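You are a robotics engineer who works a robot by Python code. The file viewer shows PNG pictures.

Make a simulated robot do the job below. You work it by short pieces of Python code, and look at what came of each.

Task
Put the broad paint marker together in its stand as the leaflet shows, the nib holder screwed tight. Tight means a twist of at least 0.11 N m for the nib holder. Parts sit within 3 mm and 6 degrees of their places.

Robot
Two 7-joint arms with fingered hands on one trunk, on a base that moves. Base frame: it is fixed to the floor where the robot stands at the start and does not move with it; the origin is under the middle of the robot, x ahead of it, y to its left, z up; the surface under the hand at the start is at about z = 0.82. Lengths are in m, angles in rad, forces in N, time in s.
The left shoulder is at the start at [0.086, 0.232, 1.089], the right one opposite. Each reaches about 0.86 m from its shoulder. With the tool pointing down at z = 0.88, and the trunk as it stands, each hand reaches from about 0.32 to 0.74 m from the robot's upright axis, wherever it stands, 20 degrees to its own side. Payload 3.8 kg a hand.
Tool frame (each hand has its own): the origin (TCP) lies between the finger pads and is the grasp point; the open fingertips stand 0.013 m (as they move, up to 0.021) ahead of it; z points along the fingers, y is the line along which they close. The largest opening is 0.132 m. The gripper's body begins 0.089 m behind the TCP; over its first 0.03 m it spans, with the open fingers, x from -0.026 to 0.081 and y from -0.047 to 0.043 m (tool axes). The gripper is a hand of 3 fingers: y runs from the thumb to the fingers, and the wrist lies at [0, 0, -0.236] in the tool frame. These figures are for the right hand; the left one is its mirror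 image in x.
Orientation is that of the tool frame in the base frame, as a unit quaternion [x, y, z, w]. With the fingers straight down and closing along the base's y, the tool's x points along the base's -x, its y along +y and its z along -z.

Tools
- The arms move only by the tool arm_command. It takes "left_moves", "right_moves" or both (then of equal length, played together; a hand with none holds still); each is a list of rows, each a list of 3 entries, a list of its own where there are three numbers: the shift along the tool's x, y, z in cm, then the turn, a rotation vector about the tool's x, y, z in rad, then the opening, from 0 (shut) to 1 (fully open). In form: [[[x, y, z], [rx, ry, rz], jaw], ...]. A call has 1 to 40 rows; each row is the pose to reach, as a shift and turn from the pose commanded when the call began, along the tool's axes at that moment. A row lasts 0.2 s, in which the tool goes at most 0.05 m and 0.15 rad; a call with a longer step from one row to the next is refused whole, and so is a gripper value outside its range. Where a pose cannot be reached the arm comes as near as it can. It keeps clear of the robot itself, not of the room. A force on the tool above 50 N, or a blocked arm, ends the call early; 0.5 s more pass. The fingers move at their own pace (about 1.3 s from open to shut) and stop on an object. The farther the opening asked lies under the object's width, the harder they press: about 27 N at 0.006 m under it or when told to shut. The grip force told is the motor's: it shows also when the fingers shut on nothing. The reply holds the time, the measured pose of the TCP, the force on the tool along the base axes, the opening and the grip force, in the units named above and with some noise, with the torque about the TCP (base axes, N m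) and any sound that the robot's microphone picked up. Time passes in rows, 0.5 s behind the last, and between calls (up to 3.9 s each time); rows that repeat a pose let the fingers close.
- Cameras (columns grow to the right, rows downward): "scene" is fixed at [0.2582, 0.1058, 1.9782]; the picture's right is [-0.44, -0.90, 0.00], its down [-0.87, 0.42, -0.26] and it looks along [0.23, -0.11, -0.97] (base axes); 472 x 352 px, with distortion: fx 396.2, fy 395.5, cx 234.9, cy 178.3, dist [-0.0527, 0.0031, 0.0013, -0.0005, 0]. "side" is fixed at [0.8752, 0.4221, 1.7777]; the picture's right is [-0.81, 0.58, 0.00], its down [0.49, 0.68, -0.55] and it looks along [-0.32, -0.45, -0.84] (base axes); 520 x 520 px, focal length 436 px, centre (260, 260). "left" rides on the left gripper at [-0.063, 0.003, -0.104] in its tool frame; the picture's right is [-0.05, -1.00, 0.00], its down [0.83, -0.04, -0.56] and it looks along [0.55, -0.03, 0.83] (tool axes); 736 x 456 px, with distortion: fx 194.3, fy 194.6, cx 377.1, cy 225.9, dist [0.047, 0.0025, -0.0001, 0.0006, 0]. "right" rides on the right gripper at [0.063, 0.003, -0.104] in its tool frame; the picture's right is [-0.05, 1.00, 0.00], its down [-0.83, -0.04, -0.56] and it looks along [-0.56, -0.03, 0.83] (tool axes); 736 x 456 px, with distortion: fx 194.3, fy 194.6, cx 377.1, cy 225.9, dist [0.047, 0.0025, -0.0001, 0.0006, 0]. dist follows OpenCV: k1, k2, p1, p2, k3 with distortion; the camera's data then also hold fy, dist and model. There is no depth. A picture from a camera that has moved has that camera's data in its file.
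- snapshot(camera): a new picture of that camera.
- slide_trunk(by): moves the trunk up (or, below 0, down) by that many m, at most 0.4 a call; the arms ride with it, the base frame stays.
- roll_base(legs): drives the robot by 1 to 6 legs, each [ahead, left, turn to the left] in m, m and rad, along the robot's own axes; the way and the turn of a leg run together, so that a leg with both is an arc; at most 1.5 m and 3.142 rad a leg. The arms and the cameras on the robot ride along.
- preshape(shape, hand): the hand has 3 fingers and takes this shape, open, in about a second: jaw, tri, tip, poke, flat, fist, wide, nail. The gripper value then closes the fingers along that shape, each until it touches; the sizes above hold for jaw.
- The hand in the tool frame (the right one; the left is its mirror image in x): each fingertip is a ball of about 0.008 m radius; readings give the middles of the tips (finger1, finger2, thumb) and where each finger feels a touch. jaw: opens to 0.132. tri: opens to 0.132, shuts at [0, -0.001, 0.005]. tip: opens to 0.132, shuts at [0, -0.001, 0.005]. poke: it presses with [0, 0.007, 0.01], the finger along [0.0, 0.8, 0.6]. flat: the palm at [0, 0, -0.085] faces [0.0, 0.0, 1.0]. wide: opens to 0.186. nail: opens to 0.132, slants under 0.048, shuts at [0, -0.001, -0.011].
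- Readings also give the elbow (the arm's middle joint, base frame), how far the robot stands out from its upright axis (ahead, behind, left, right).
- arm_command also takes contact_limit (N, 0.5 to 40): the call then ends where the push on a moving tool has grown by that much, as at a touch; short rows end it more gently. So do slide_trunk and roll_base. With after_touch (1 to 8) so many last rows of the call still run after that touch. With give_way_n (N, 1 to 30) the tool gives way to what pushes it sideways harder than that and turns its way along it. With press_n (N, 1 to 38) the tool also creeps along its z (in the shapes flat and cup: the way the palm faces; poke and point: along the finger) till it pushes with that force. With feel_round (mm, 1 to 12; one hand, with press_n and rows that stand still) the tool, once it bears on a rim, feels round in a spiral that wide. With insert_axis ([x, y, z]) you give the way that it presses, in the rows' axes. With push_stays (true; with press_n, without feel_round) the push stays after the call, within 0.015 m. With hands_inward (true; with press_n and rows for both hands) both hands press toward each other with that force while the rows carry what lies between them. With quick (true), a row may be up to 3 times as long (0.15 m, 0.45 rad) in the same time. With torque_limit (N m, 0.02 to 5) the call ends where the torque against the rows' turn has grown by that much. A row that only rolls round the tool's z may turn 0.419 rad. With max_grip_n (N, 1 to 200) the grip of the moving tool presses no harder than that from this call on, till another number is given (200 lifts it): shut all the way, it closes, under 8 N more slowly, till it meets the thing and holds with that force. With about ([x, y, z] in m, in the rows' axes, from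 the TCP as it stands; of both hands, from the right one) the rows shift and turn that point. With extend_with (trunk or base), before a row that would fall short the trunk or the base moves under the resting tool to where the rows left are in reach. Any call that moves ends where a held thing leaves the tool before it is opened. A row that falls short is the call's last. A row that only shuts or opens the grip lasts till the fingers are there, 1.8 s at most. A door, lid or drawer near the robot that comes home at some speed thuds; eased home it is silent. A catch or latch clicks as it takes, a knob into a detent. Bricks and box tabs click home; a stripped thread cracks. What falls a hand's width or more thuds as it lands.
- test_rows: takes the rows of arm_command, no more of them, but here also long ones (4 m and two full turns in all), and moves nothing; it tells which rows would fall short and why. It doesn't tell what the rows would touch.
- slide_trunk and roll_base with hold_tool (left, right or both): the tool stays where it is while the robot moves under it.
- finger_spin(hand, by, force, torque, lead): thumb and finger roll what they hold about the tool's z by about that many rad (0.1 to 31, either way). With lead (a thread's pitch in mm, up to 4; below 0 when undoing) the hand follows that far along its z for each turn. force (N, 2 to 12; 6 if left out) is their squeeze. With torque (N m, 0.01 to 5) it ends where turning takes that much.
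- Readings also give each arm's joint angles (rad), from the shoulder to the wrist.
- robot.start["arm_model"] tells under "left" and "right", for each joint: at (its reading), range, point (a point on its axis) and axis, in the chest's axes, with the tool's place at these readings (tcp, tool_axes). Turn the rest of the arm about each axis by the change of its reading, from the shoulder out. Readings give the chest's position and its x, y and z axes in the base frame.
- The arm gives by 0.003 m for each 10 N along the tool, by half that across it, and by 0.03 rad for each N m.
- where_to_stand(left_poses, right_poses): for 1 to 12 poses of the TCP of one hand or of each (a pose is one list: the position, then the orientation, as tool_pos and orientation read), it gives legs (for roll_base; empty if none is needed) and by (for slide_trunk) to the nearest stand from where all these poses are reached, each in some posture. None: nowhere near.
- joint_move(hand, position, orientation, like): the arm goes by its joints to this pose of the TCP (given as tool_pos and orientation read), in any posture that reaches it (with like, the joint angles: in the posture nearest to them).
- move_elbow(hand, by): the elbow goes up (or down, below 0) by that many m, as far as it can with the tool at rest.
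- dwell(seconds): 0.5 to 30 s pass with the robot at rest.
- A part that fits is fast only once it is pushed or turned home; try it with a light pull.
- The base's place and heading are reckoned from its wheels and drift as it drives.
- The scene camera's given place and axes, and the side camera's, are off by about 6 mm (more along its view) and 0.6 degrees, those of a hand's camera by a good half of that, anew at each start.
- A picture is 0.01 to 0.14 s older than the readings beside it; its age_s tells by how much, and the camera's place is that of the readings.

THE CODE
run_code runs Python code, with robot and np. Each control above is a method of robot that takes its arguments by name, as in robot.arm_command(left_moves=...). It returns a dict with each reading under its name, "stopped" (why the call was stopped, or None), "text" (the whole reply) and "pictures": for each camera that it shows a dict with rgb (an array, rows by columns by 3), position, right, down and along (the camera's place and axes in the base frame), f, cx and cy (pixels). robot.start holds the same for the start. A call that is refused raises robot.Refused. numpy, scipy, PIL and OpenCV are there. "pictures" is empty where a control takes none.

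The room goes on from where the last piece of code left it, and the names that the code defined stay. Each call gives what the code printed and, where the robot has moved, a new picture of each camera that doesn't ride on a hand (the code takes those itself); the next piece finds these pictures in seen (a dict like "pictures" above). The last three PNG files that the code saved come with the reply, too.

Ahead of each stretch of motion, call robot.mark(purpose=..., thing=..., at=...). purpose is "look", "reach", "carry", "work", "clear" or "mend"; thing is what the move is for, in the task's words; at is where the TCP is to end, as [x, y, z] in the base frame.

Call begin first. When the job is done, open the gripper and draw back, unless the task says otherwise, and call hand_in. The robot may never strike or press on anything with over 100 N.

Request:
begin()

```text
The code runs in /workdir/runs/start0.
t: 0.0
left_tool_pos: [0.4859, -0.0321, 0.9879]
left_orientation: [0.0, 1.0, 0.0, 0.0]
left_wrist_force: [0.5, 0.1, 0.3]
left_torque: [0.01, 0.0, 0.0]
left_grip_width: 0.1318
left_grip_force: 0.0
left_shape: jaw
left_fingertips: [[-0.012, 0.0743, 0.0054], [0.0115, 0.0742, 0.0048], [0.0005, -0.0755, 0.0033]]
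left_joint angles: [2.407, 0.672, -1.494, 1.484, -1.152, 1.55, -0.262]
left_elbow: [0.3808, 0.2497, 1.215]
right_tool_pos: [0.305, -0.4059, 1.1135]
right_orientation: [-0.001, 1.0, -0.001, 0.0]
right_wrist_force: [-0.8, -0.5, -0.1]
right_torque: [-0.02, 0.0, 0.01]
right_grip_width: 0.1318
right_grip_force: 0.0
right_shape: jaw
right_fingertips: [[0.0119, 0.0737, 0.0055], [-0.0114, 0.0744, 0.0047], [-0.0003, -0.0748, 0.005]]
right_joint angles: [2.421, 0.19, 1.189, 2.018, 0.923, 2.002, -0.363]
right_elbow: [0.3741, -0.1499, 1.2104]
trunk travel left (down, up): [-0.375, 0.107]
robot x, y, heading: [-0.0045, -0.0036, -0.001]
stands out: [0.574, 0.28, 0.315, 0.49]
chest position: [0.0404, -0.0015, 1.074]
chest axes: [[0.8929, 0.0, -0.4503], [0.0, 1.0, 0.0], [0.4503, 0.0, 0.8929]]
at 0 s; pictures: scene, side
```

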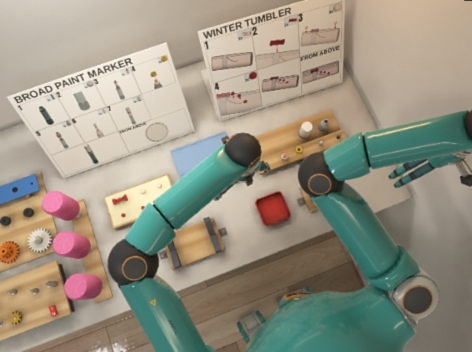

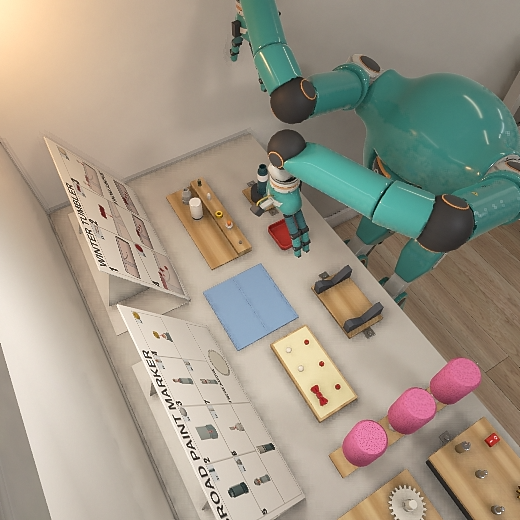

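```python
from PIL import Image
import cv2, json
print(robot.start.keys())
print(robot.start['pictures'].keys())
def save(p, name, box=None, k=1):
    im = Image.fromarray(np.asarray(p['rgb']).astype(np.uint8))
    if box: im = im.crop(box)
    if k!=1: im = im.resize((int(im.width*k), int(im.height*k)), Image.BICUBIC)
    im.save(name)
L = robot.snapshot(camera='left'); R = robot.snapshot(camera='right')
print(L.keys()); print({k:v for k,v in L['pictures']['left'].items() if k!='rgb'})
save(L['pictures']['left'],'l.png',k=2); save(R['pictures']['right'],'r.png',k=2)
save(robot.start['pictures']['scene'],'s.png',k=3)
print(robot.start['arm_model'])
```

```text
dict_keys(['stopped', 'text', 't', 'left_tool_pos', 'left_orientation', 'left_wrist_force', 'left_torque', 'left_grip_width', 'left_grip_force', 'left_shape', 'left_fingertips', 'left_joint angles', 'left_elbow', 'right_tool_pos', 'right_orientation', 'right_wrist_force', 'right_torque', 'right_grip_width', 'right_grip_force', 'right_shape', 'right_fingertips', 'right_joint angles', 'right_elbow', 'trunk travel left (down, up)', 'robot x, y, heading', 'stands out', 'chest position', 'chest axes', 'pictures', 'arm_model'])
dict_keys(['scene', 'right', 'left', 'side'])
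dict_keys(['stopped', 'text', 'taken', 'pictures'])
{'position': array([ 0.5499, -0.0273,  1.0918]), 'right': array([ 5.130e-02, -9.986e-01, -5.000e-04]), 'down': array([-0.8305, -0.043 ,  0.5553]), 'along': array([-0.5545, -0.0281, -0.8317]), 'f': 194.3, 'cx': 377.1, 'cy': 225.9, 'fy': 194.6, 'dist': array([ 0.047 ,  0.0025, -0.0001,  0.0006,  0.    ]), 'model': 'radial', 'age_s': 0.04}
{'left': {'at': [2.40594, 0.6723, -1.4947, 1.48353, -1.15122, 1.54933, -0.2618], 'range': [[-1.15192, 2.96706], [-0.40143, 2.56563], [-2.56563, 2.56563], [0.03491, 2.51327], [-2.86234, 2.86234], [-2.00713, 2.00713], [-3.00197, 3.00197]], 'point': [[0.02, 0.1739, 0.0], [0.0337, 0.2324, 0.0339], [0.0941, 0.2463, 0.1081], [0.2407, 0.2496, 0.2822], [0.2816, 0.1644, 0.3141], [0.3303, -0.031, 0.3339], [0.3551, -0.0311, 0.2848]], 'axis': [[0.0, -0.9553, -0.2955], [-0.7414, -0.1983, 0.6411], [-0.6251, -0.1434, -0.7673], [0.7578, 0.124, -0.6405], [-0.2408, 0.9656, -0.0979], [0.8626, 0.2591, 0.4346], [-0.4501, 0.0005, 0.893]], 'slides': [False, False, False, False, False, False, False], 'tcp': [0.4367, -0.0311, 0.1228], 'tool_axes': [[-0.893, -0.0003, -0.4501], [0.0, 1.0, -0.0006], [0.4501, -0.0005, -0.893]]}, 'right': {'at': [2.42077, 0.19007, 1.18822, 2.0183, 0.92415, 2.00277, -0.36233], 'range': [[-1.15192, 2.96706], [-0.40143, 2.56563], [-2.56563, 2.56563], [0.03491, 2.51327], [-2.86234, 2.86234], [-2.00713, 2.00713], [-3.00197, 3.00197]], 'point': [[0.02, -0.1739, 0.0], [0.0335, -0.2324, 0.0341], [0.0969, -0.2009, 0.1], [0.2387, -0.1506, 0.2708], [0.2081, -0.2329, 0.3183], [0.1117, -0.4047, 0.3646], [0.1365, -0.4047, 0.3155]], 'axis': [[0.0, -0.9553, 0.2955], [0.7513, -0.195, -0.6305], [0.656, 0.3255, 0.6809], [0.724, -0.5264, -0.4459], [-0.4761, -0.849, 0.2292], [0.8346, -0.3542, 0.4219], [0.4509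, -0.0007, -0.8926]], 'slides': [False, False, False, False, False, False, False], 'tcp': [0.2183, -0.4048, 0.1537], 'tool_axes': [[-0.8926, -0.0002, -0.4509], [0.0001, 1.0, -0.0007], [0.4509, -0.0007, -0.8926]]}}
at 0 s; pictures: l.png, r.png, s.png
```

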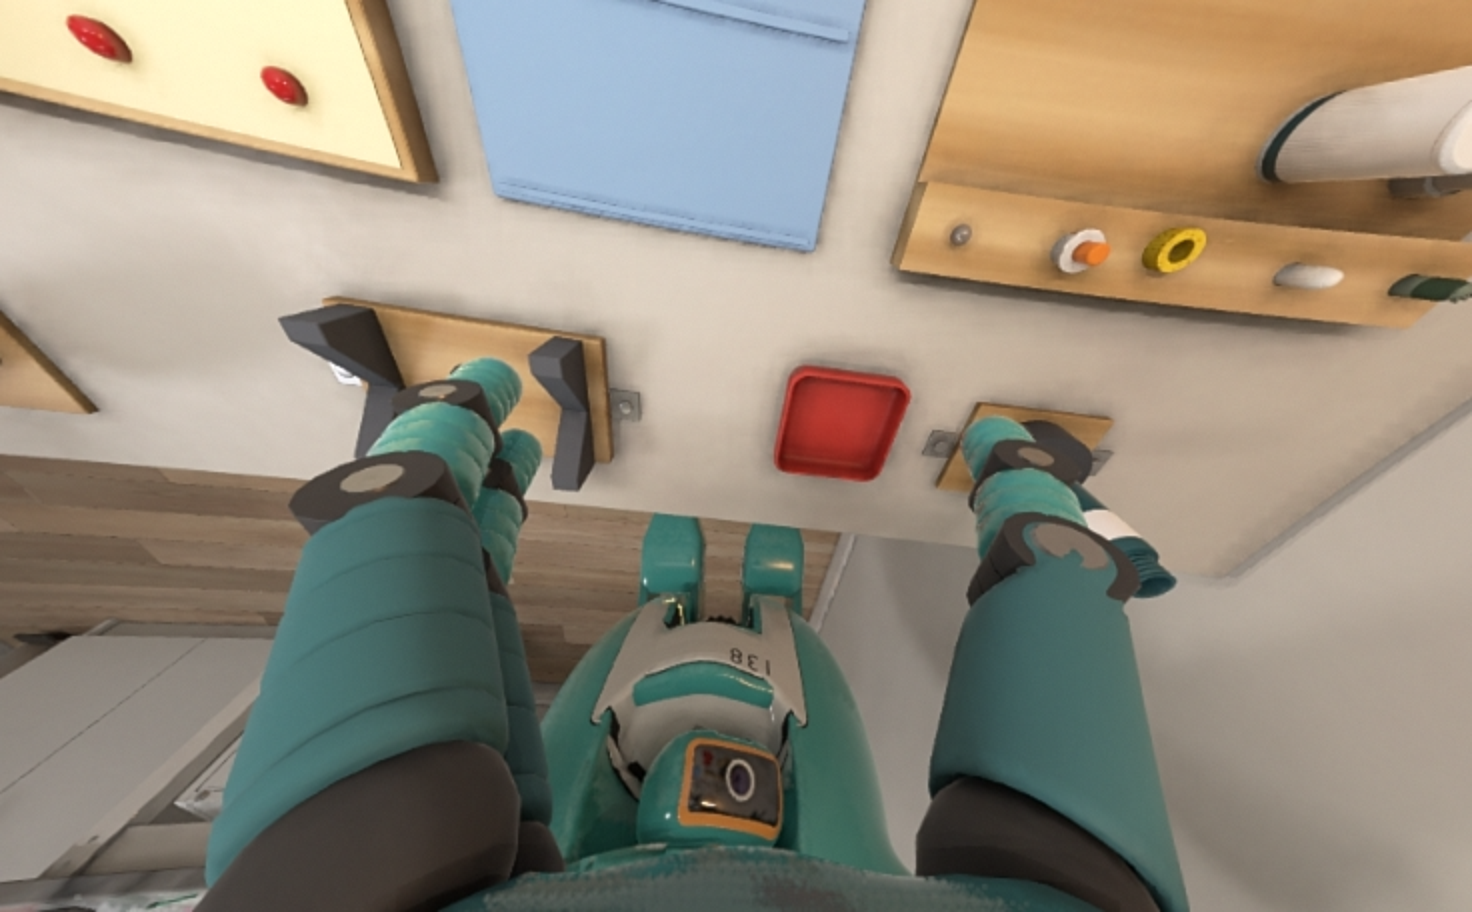

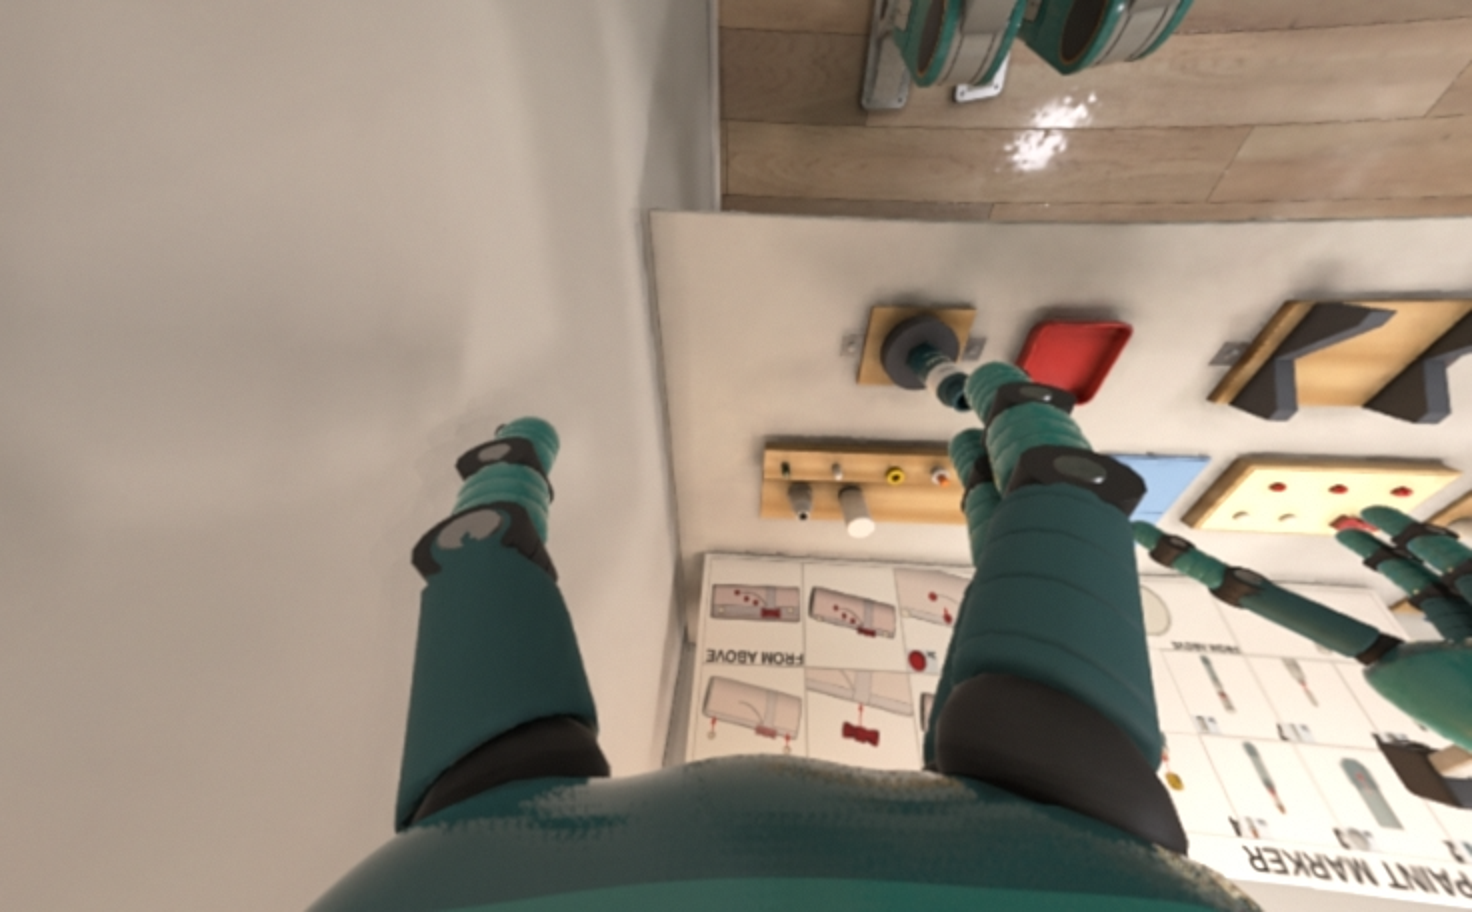

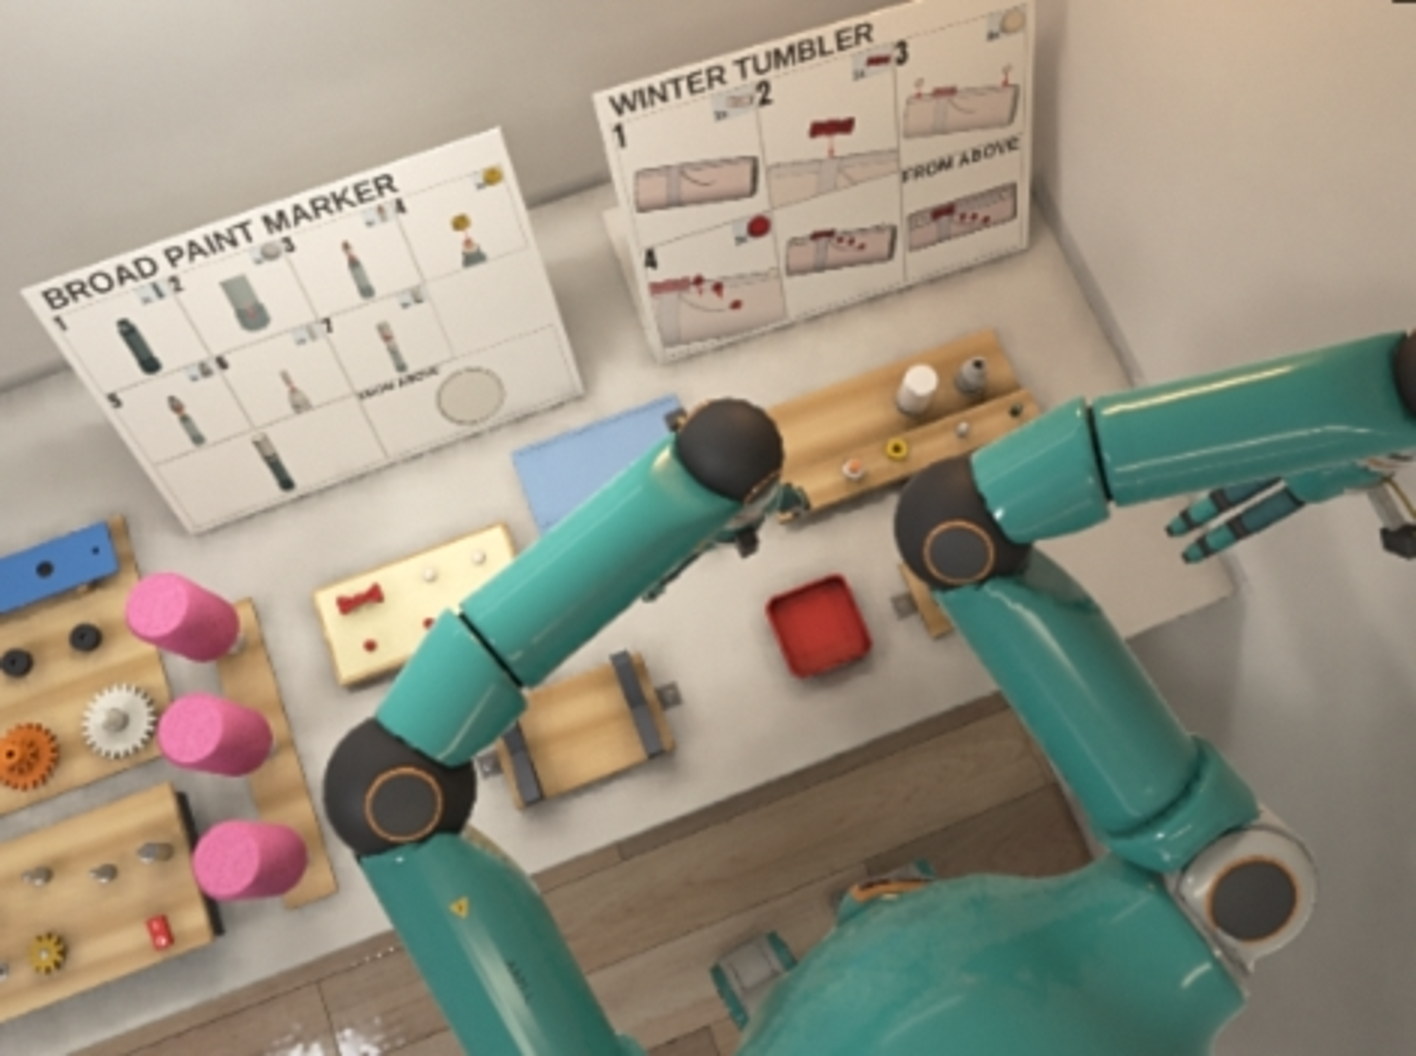

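```python
def snap(cam, n=1):
    ps=[robot.snapshot(camera=cam)['pictures'][cam] for i in range(n)]
    p=dict(ps[-1]); p['rgb']=np.mean([q['rgb'].astype(float) for q in ps],axis=0)
    return p
S0=snap('scene',8); D0=snap('side',8); L0=snap('left',4); R0=snap('right',4)
def rect(p, quad, size, name):
    H=cv2.getPerspectiveTransform(np.float32([[0,0],[size[0],0],[size[0],size[1]],[0,size[1]]]), np.float32(quad))
    im=cv2.warpPerspective(p['rgb'].astype(np.float32),H,size,flags=cv2.INTER_CUBIC|cv2.WARP_INVERSE_MAP)
    Image.fromarray(np.clip(im,0,255).astype(np.uint8)).save(name)
rect(S0, np.array([[22,290],[500,127],[583,394],[192,533]])/3, (1400,1000),'a.png')
save(D0,'b.png',box=(100,290,320,520),k=6)
save(D0,'c.png',box=(150,140,320,290),k=8)
```

```text
at 0 s; pictures: a.png, b.png, c.png
```

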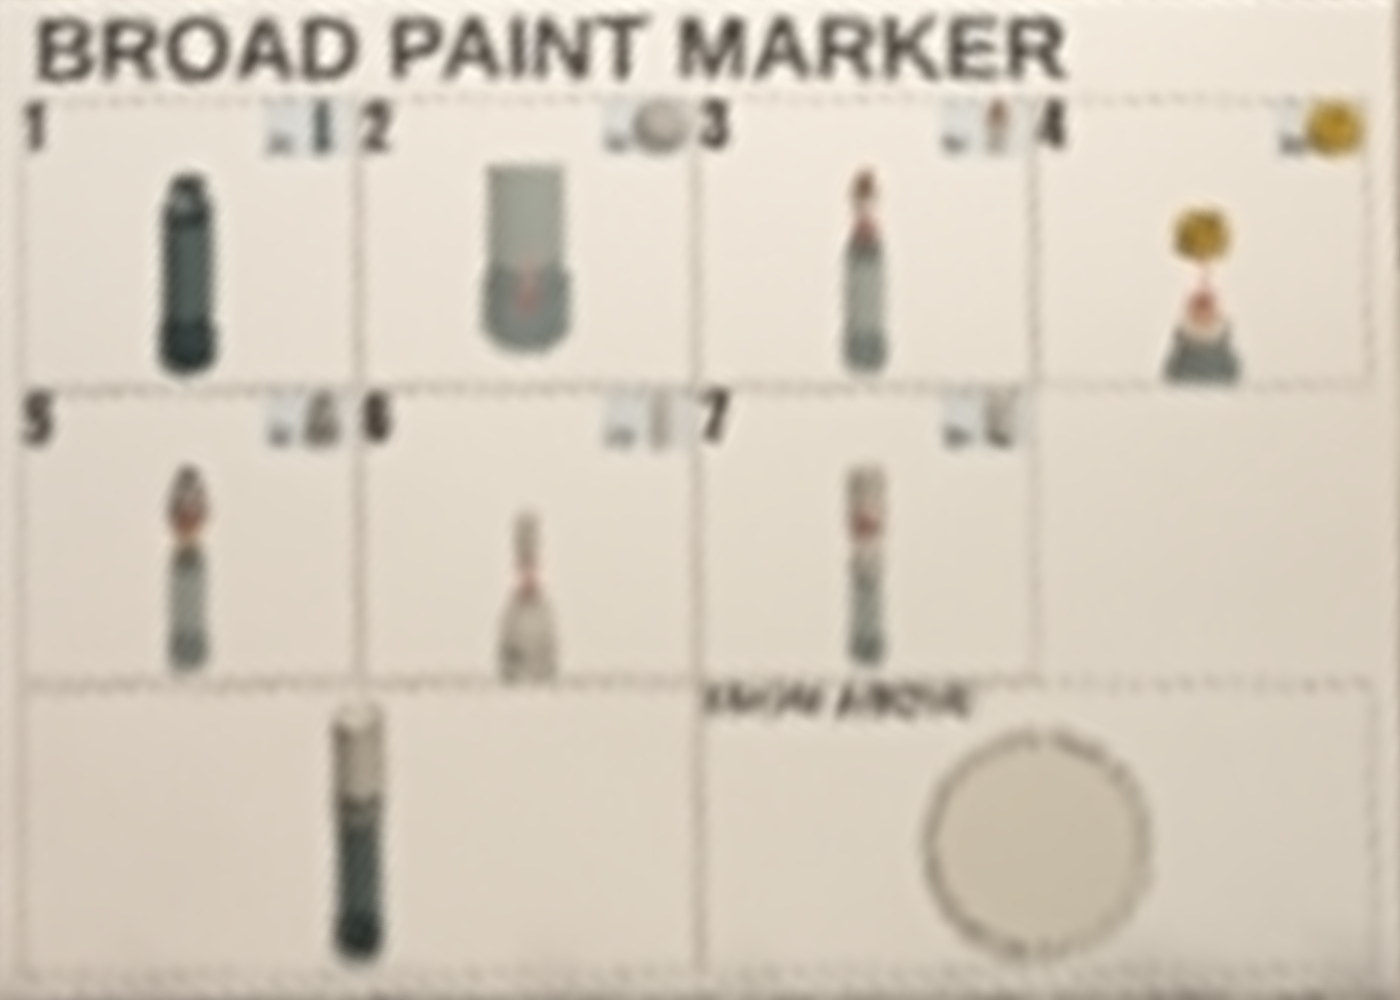

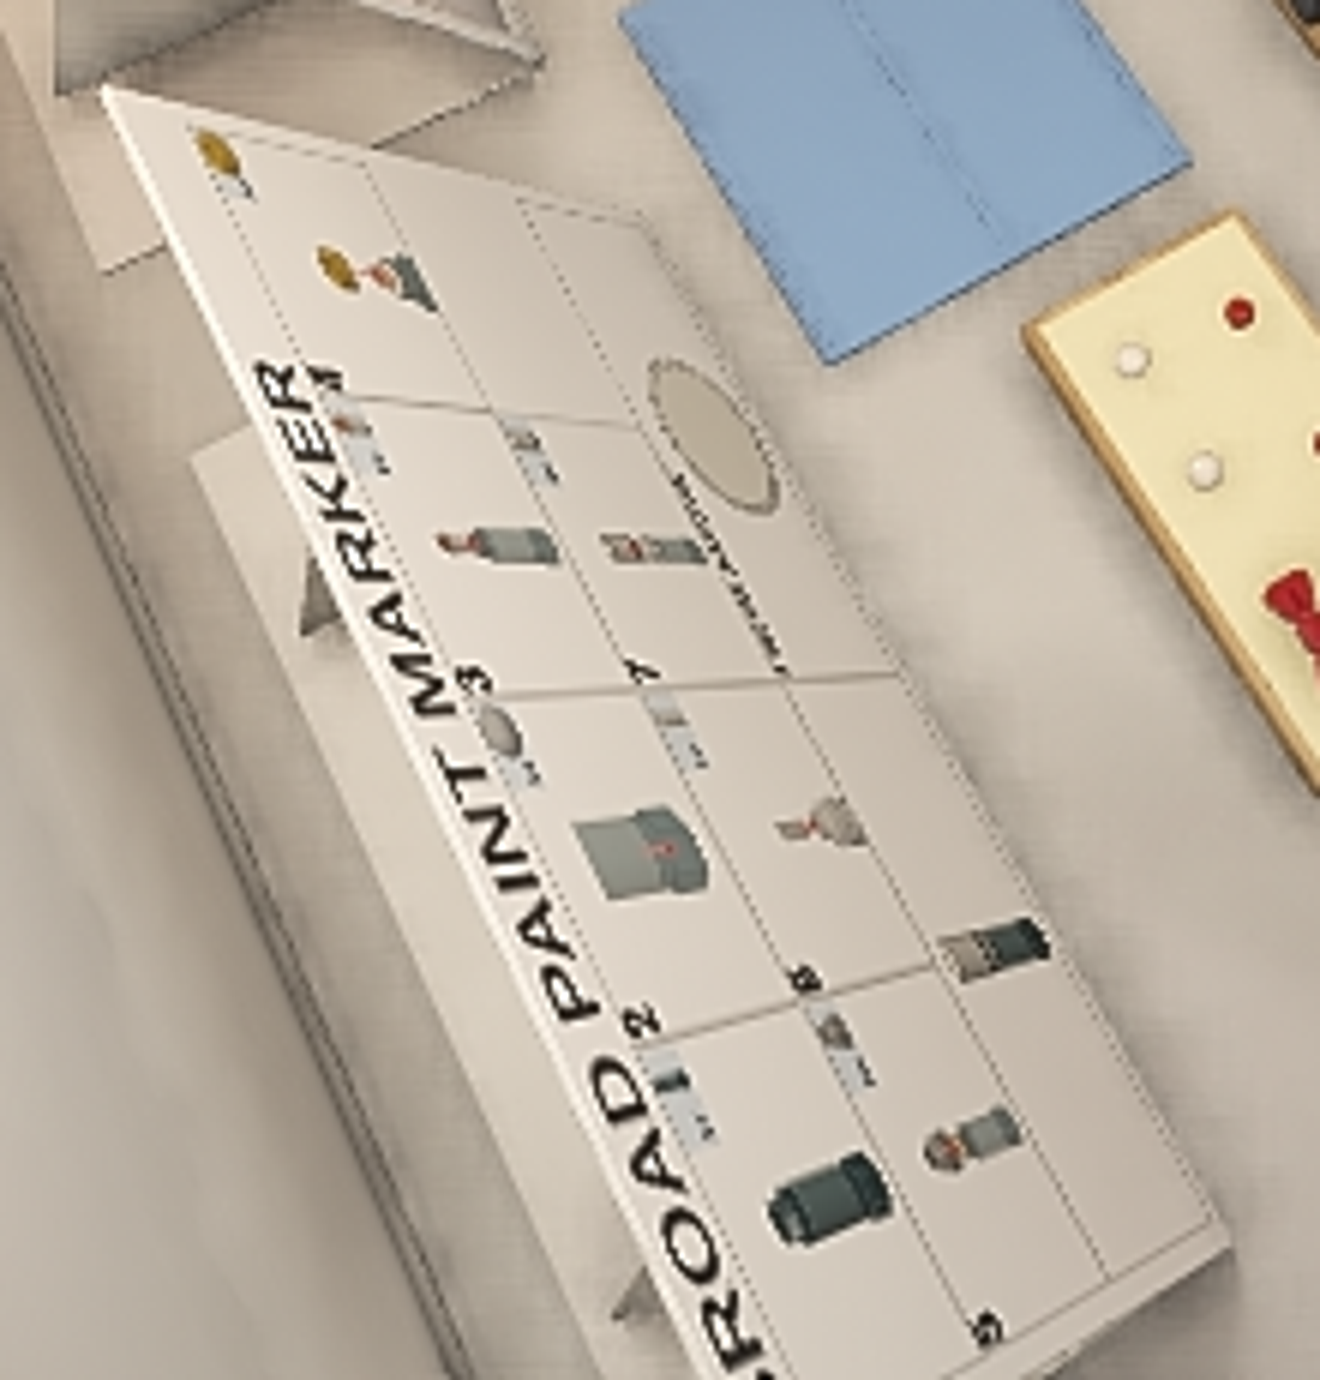

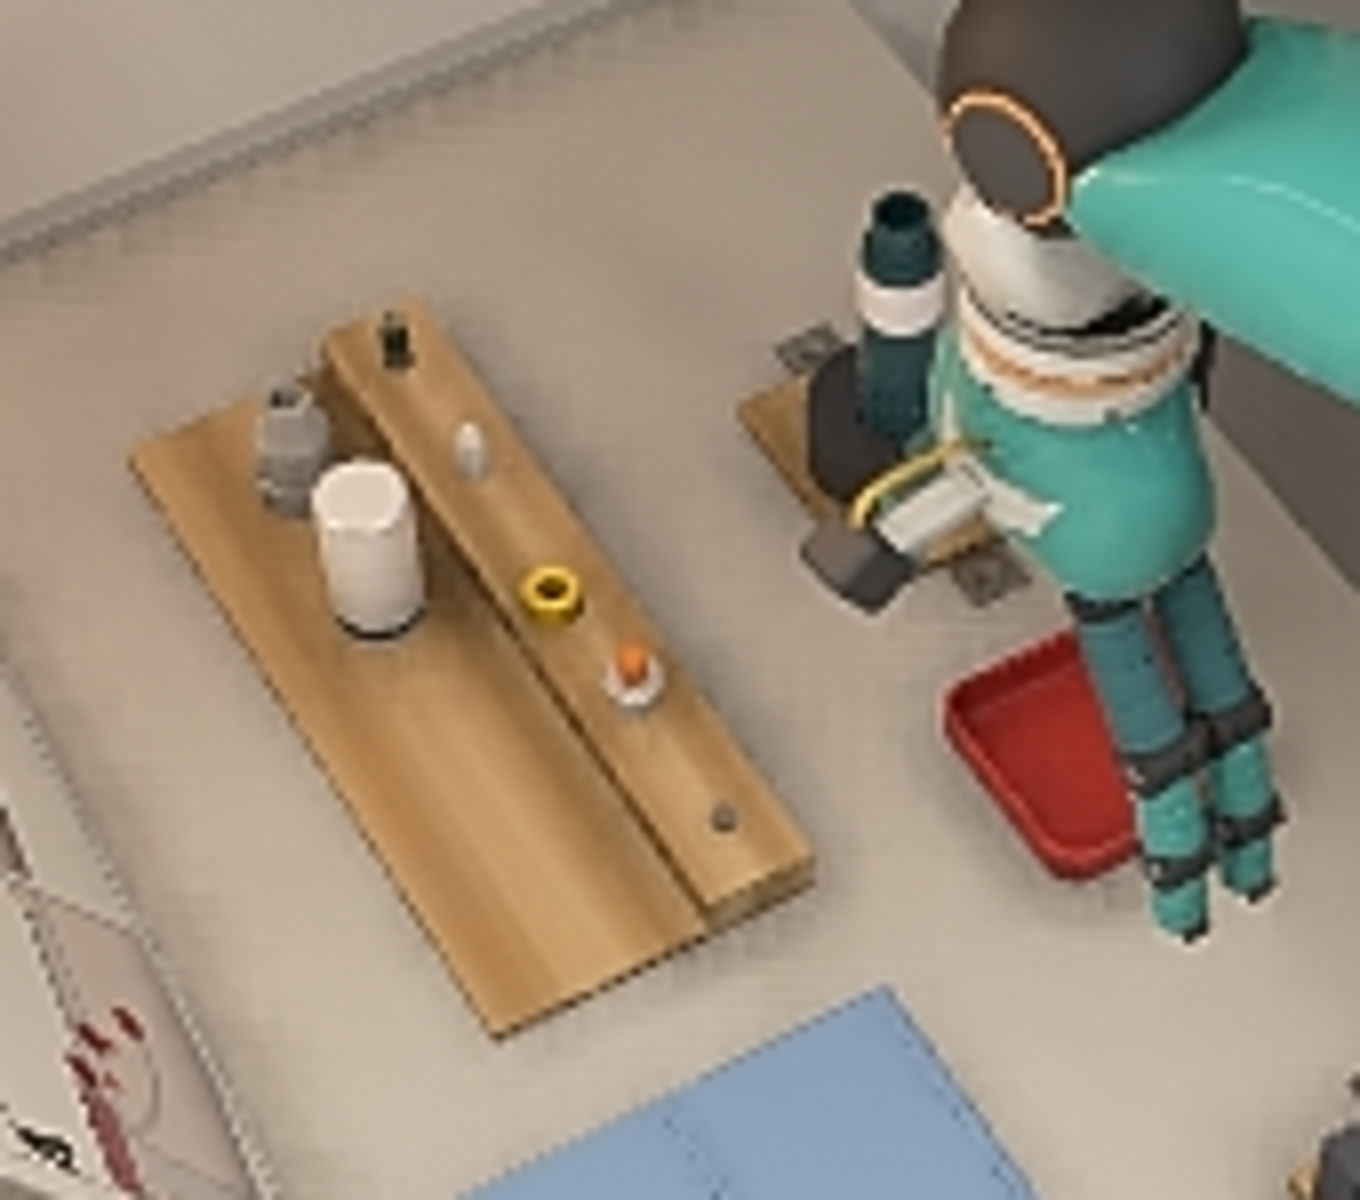

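```python
for n,p in (('S',S0),('D',D0),('L',L0),('R',R0)): print(n,{k:v for k,v in p.items() if k!='rgb'})
def K(p): return np.array([[p['f'],0,p['cx']],[0,p.get('fy',p['f']),p['cy']],[0,0,1.]])
def dist(p): return np.array(p.get('dist',[0,0,0,0,0]),float)
def Rc(p):
    M=np.array([p['right'],p['down'],p['along']],float); u,s,v=np.linalg.svd(M); return u@v
def proj(p,X):
    X=np.atleast_2d(np.array(X,float)); Y=(X-p['position'])@Rc(p).T
    uv,_=cv2.projectPoints(Y,np.zeros(3),np.zeros(3),K(p),dist(p)); return uv[:,0,:].squeeze()
def ray(p,uv):
    q=cv2.undistortPointsIter(np.array([[uv]],float),K(p),dist(p),None,None,(3,100,1e-10))[0,0]
    d=np.array([q[0],q[1],1])@Rc(p); return d/np.linalg.norm(d)
def onz(p,uv,z):
    d=ray(p,uv); return p['position']+d*(z-p['position'][2])/d[2]
def tri(obs):
    A=np.zeros((3,3)); b=np.zeros(3)
    for p,uv in obs:
        d=ray(p,uv); w=1.0
        M=(np.eye(3)-np.outer(d,d))*w; A+=M; b+=M@p['position']
    X=np.linalg.solve(A,b); return X,[np.round(proj(p,X)-uv,1) for p,uv in obs]
from PIL import ImageDraw
def zoom(p,name,box,k,pts=None,grid=10,gain=1.0,gamma=1.0,lines=None):
    a=np.clip(p['rgb']*gain,0,255); a=255*(a/255)**gamma
    x0,y0,x1,y1=[int(round(b)) for b in box]
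    im=Image.fromarray(a.astype(np.uint8)).crop((x0,y0,x1,y1)).resize(((x1-x0)*k,(y1-y0)*k),Image.BICUBIC)
    d=ImageDraw.Draw(im)
    f=lambda u,v:((u-x0+.5)*k,(v-y0+.5)*k)
    if grid:
        for u in range((x0//grid+1)*grid,x1,grid):
            d.line([f(u,y0-.5),(f(u,y0)[0],8)],fill=(255,0,255)); d.text((f(u,y0)[0]+2,8),str(u),fill=(255,0,255))
        for v in range((y0//grid+1)*grid,y1,grid):
            d.line([f(x0-.5,v),(8,f(x0,v)[1])],fill=(255,0,255)); d.text((10,f(x0,v)[1]-4),str(v),fill=(255,0,255))
    if pts is not None:
        for u,v in np.atleast_2d(pts):
            a_,b_=f(u,v); d.ellipse([a_-1.5,b_-1.5,a_+1.5,b_+1.5],fill=(255,0,0))
    if lines is not None:
        for l in lines: d.line([f(*q) for q in l],fill=(0,255,0))
    im.save(name)
zoom(L0,'a.png',(436,20,736,200),5)
zoom(R0,'b.png',(370,140,510,280),9)
zoom(S0,'c.png',(250,100,360,180),12)
```

```text
S {'position': array([0.2582, 0.1058, 1.9782]), 'right': array([-0.4397, -0.8982,  0.    ]), 'down': array([-0.8682,  0.425 , -0.2563]), 'along': array([ 0.2302, -0.1127, -0.9666]), 'f': 396.2, 'cx': 234.9, 'cy': 178.3, 'fy': 395.5, 'dist': array([-0.0527,  0.0031,  0.0013, -0.0005,  0.    ]), 'model': 'radial', 'age_s': 0.066}
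D {'position': array([0.8752, 0.4221, 1.7777]), 'right': array([-0.8127,  0.5826,  0.    ]), 'down': array([ 0.4874,  0.6799, -0.5479]), 'along': array([-0.3192, -0.4453, -0.8365]), 'f': 436.2, 'cx': 260.0, 'cy': 260.0, 'age_s': 0.072}
L {'position': array([ 0.5499, -0.0273,  1.0918]), 'right': array([ 5.130e-02, -9.986e-01, -5.000e-04]), 'down': array([-0.8305, -0.043 ,  0.5553]), 'along': array([-0.5545, -0.0281, -0.8317]), 'f': 194.3, 'cx': 377.1, 'cy': 225.9, 'fy': 194.6, 'dist': array([ 0.047 ,  0.0025, -0.0001,  0.0006,  0.    ]), 'model': 'radial', 'age_s': 0.04}
R {'position': array([ 0.2422, -0.4013,  1.2166]), 'right': array([ 0.0524,  0.9987, -0.0019]), 'down': array([ 0.8301, -0.0425,  0.5559]), 'along': array([ 0.5551, -0.0307, -0.8312]), 'f': 194.3, 'cx': 377.1, 'cy': 225.9, 'fy': 194.6, 'dist': array([ 0.047 ,  0.0025, -0.0001,  0.0006,  0.    ]), 'model': 'radial', 'age_s': 0.024}
at 0 s; pictures: a.png, b.png, c.png
```

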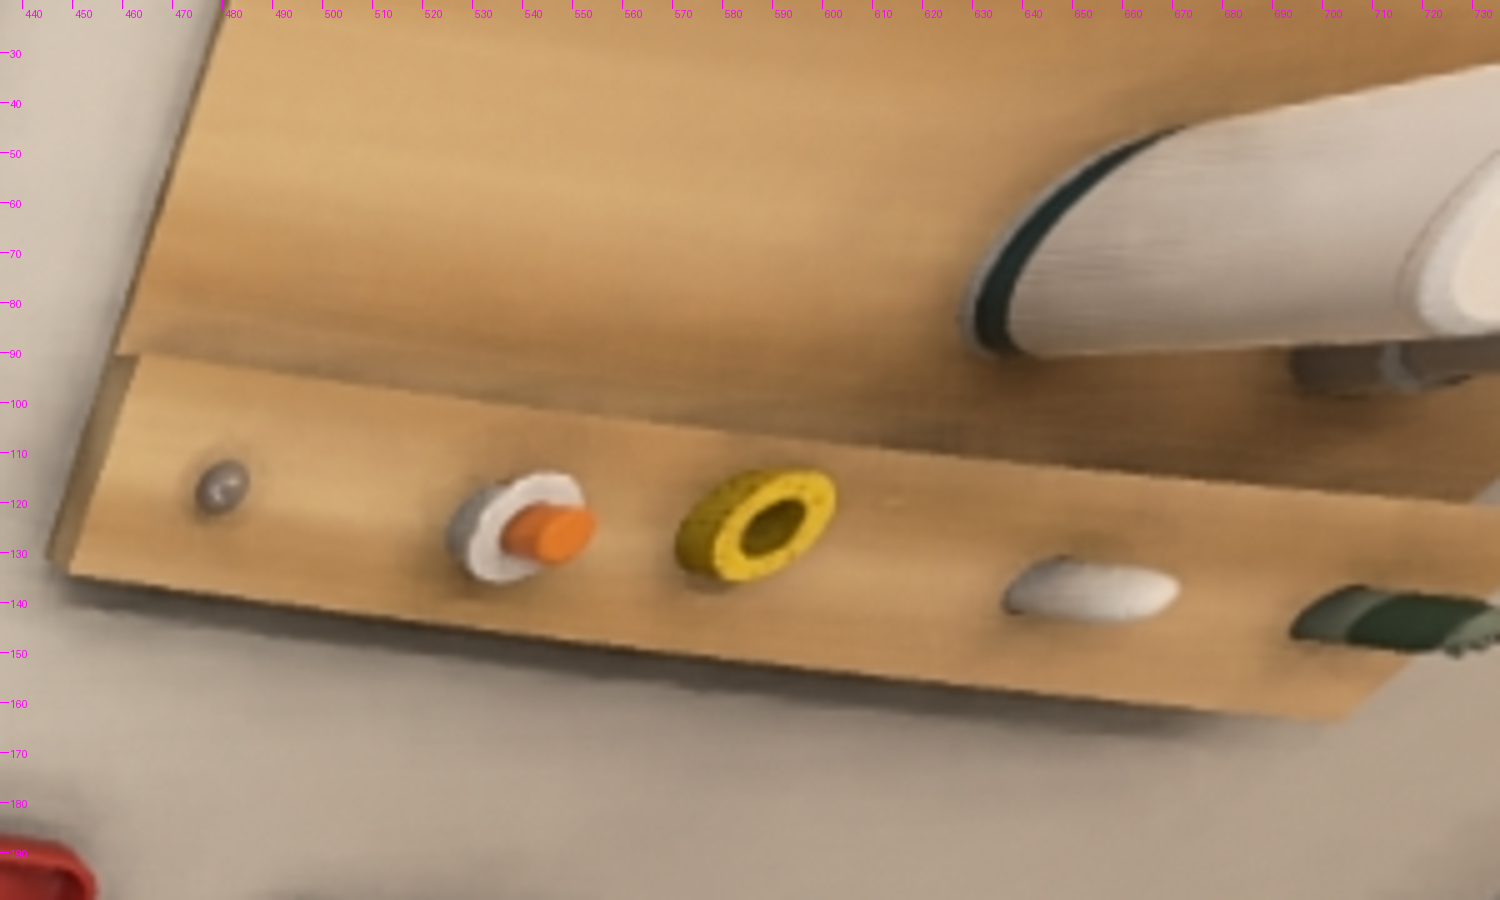

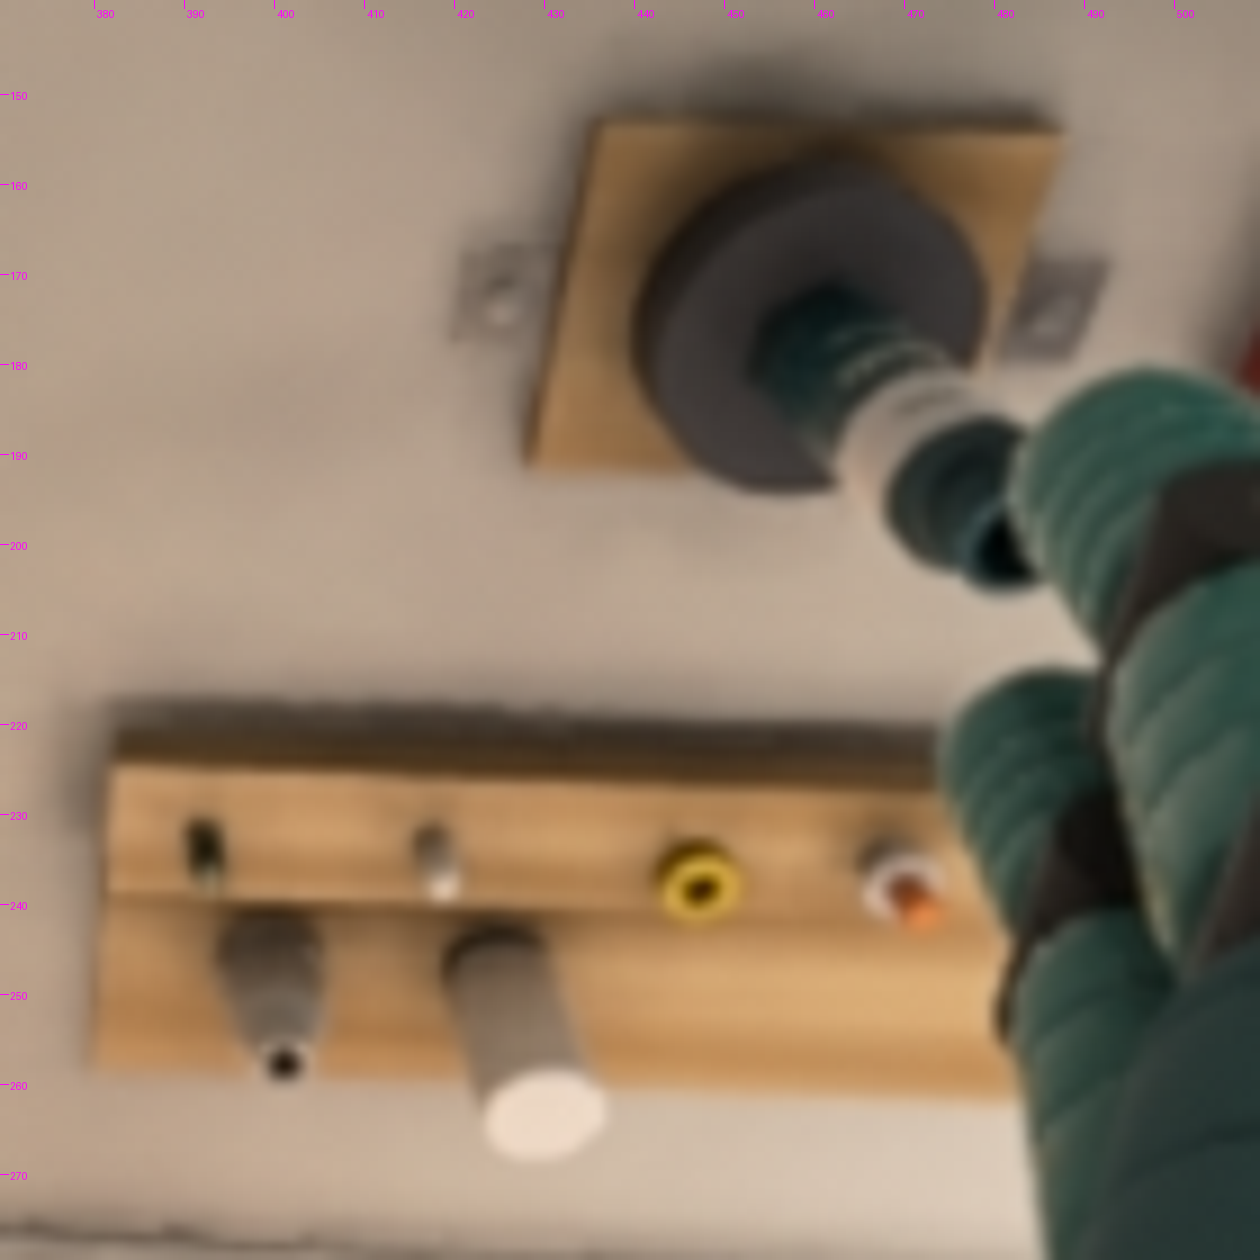

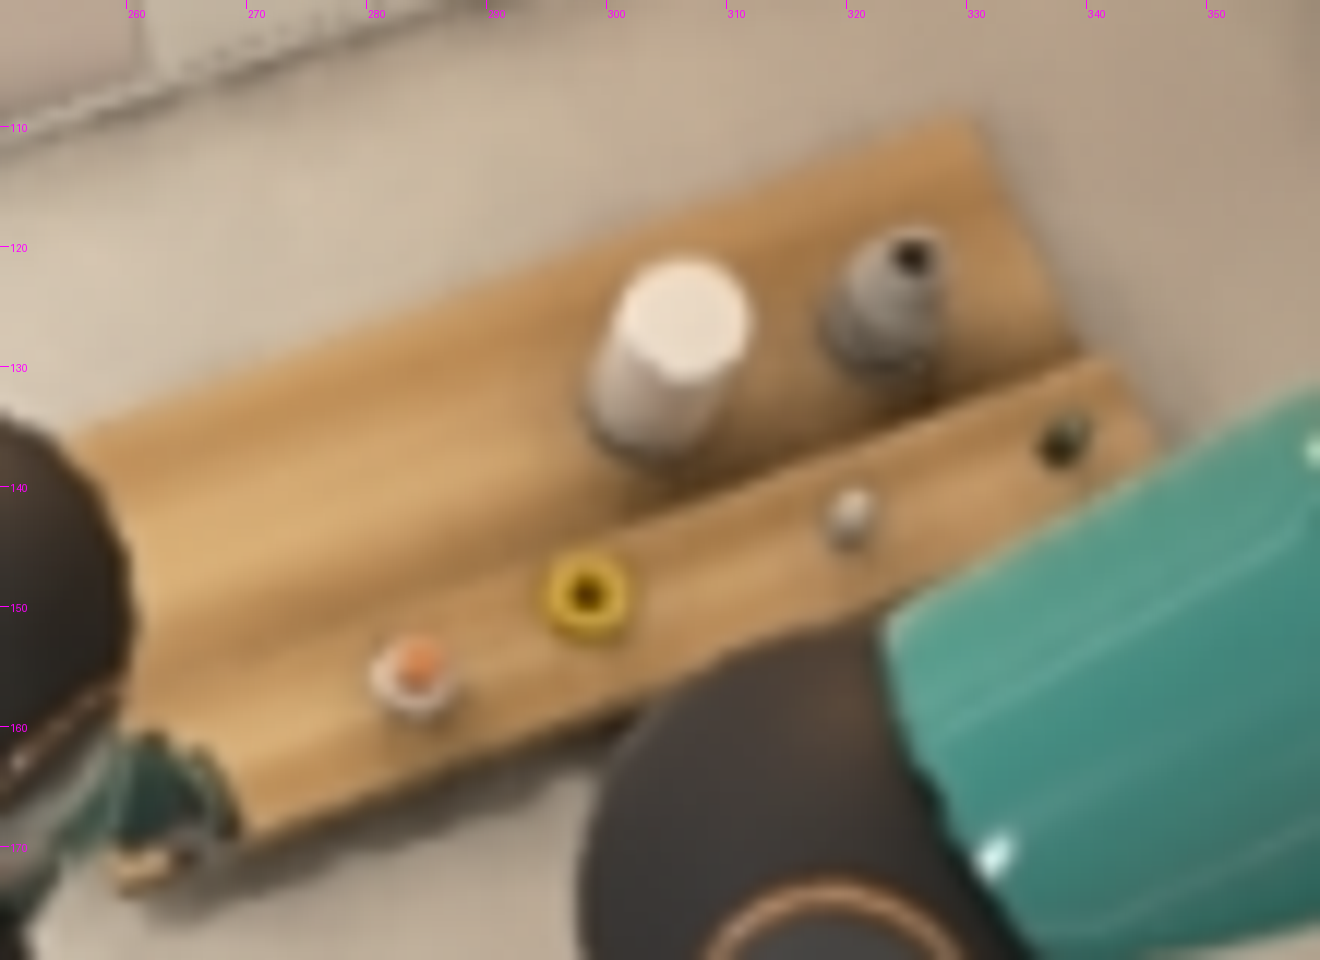

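```python
def z2p(box,k): return lambda X,Y: np.array([box[0]+X/k-.5, box[1]+Y/k-.5])
fl=z2p((436,20),5); fr=z2p((370,140),9); fs=z2p((250,100),12); fd=z2p((150,140),8)
O={
'ball':[(L0,fl(222,487)),(D0,fd(723,817))],
'valve_top':[(L0,fl(566,534)),(R0,fr(921,910)),(S0,fs(422,657)),(D0,fd(631,657))],
'valve_fl':[(L0,fl(526,527)),(R0,fr(902,886)),(S0,fs(414,677)),(D0,fd(634,679))],
'ring_top':[(L0,fl(774,526)),(R0,fr(700,888)),(S0,fs(588,593)),(D0,fd(551,588))],
'nib_top':[(L0,fl(1165,591)),(R0,fr(444,889)),(S0,fs(855,503)),(D0,fd(468,430))],
'holder_top':[(R0,fr(284,1063)),(S0,fs(910,257)),(D0,fd(286,398))],
'cap_top':[(R0,fr(546,1115)),(S0,fs(685,318)),(D0,fd(361,494))],
'mouth':[(R0,fr(1008,548)),(D0,fd(902,211))],
'cornerA':[(L0,fl(69,573)),(D0,fd(812,858))],
'cornerB':[(L0,fl(1345,720)),(R0,fr(110,765)),(D0,fd(415,297))],
'cornerC':[(L0,fl(140,355)),(D0,fd(709,908))],
}
for k,o in O.items():
    X,r=tri(o); print(k,np.round(X,4),r)
    h=[x for x in o if x[0] in (L0,R0)] if False else [x for x in o if (x[0] is L0 or x[0] is R0)]
    if len(h)==2: print('    hands',np.round(tri(h)[0],4),tri(h)[1])
zoom(L0,'a.png',(440,180,620,320),7)
```

```text
ball [ 0.5367 -0.1326  0.87  ] [array([ 4.7, -1.8]), array([1.3, 0.9])]
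valve_top [ 0.5269 -0.1995  0.8674] [array([-1.2,  1.7]), array([1.9, 0.3]), array([ 3. , -2.4]), array([1.6, 2.8])]
    hands [ 0.5282 -0.2021  0.8645] [array([ 0.1, -0.1]), array([ 0., -0.])]
valve_fl [ 0.5269 -0.1991  0.8562] [array([-1.5,  1.7]), array([ 2.1, -0.1]), array([ 3.1, -2.8]), array([1.6, 2.8])]
    hands [ 0.5286 -0.2021  0.8535] [array([ 0.6, -0.4]), array([ 0.1, -0.2])]
ring_top [ 0.5274 -0.2493  0.8543] [array([-2. ,  1.8]), array([1.9, 0.2]), array([ 3.1, -2.6]), array([1.6, 2.7])]
    hands [ 0.5288 -0.2525  0.8516] [array([ 0., -0.]), array([ 0., -0.])]
nib_top [ 0.5167 -0.3176  0.865 ] [array([-4. ,  2.5]), array([1.8, 0.4]), array([ 3.1, -2.7]), array([1.6, 2.6])]
    hands [ 0.5181 -0.3213  0.8627] [array([-1.4,  0.6]), array([-0.1,  0.3])]
holder_top [ 0.5637 -0.3579  0.8757] [array([1.8, 0.3]), array([ 3.2, -2.1]), array([1.7, 2.5])]
cap_top [ 0.5701 -0.293   0.891 ] [array([1.7, 0.2]), array([ 3. , -2.2]), array([1.8, 2.6])]
mouth [ 0.382  -0.2544  0.952 ] [array([-0.4,  0.4]), array([0.3, 0. ])]
cornerA [ 0.5208 -0.1067  0.8666] [array([ 2.7, -2.1]), array([1.1, 0.3])]
cornerB [ 0.489  -0.4063  0.845 ] [array([1.8, 0.8]), array([-0.8,  0.7]), array([0.8, 1. ])]
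    hands [ 0.4889 -0.4047  0.8437] [array([-1.7,  0.5]), array([-0.2,  0.4])]
cornerC [ 0.5568 -0.1124  0.8609] [array([ 3.7, -2.1]), array([1.1, 0.6])]
at 0 s; pictures: a.png
```

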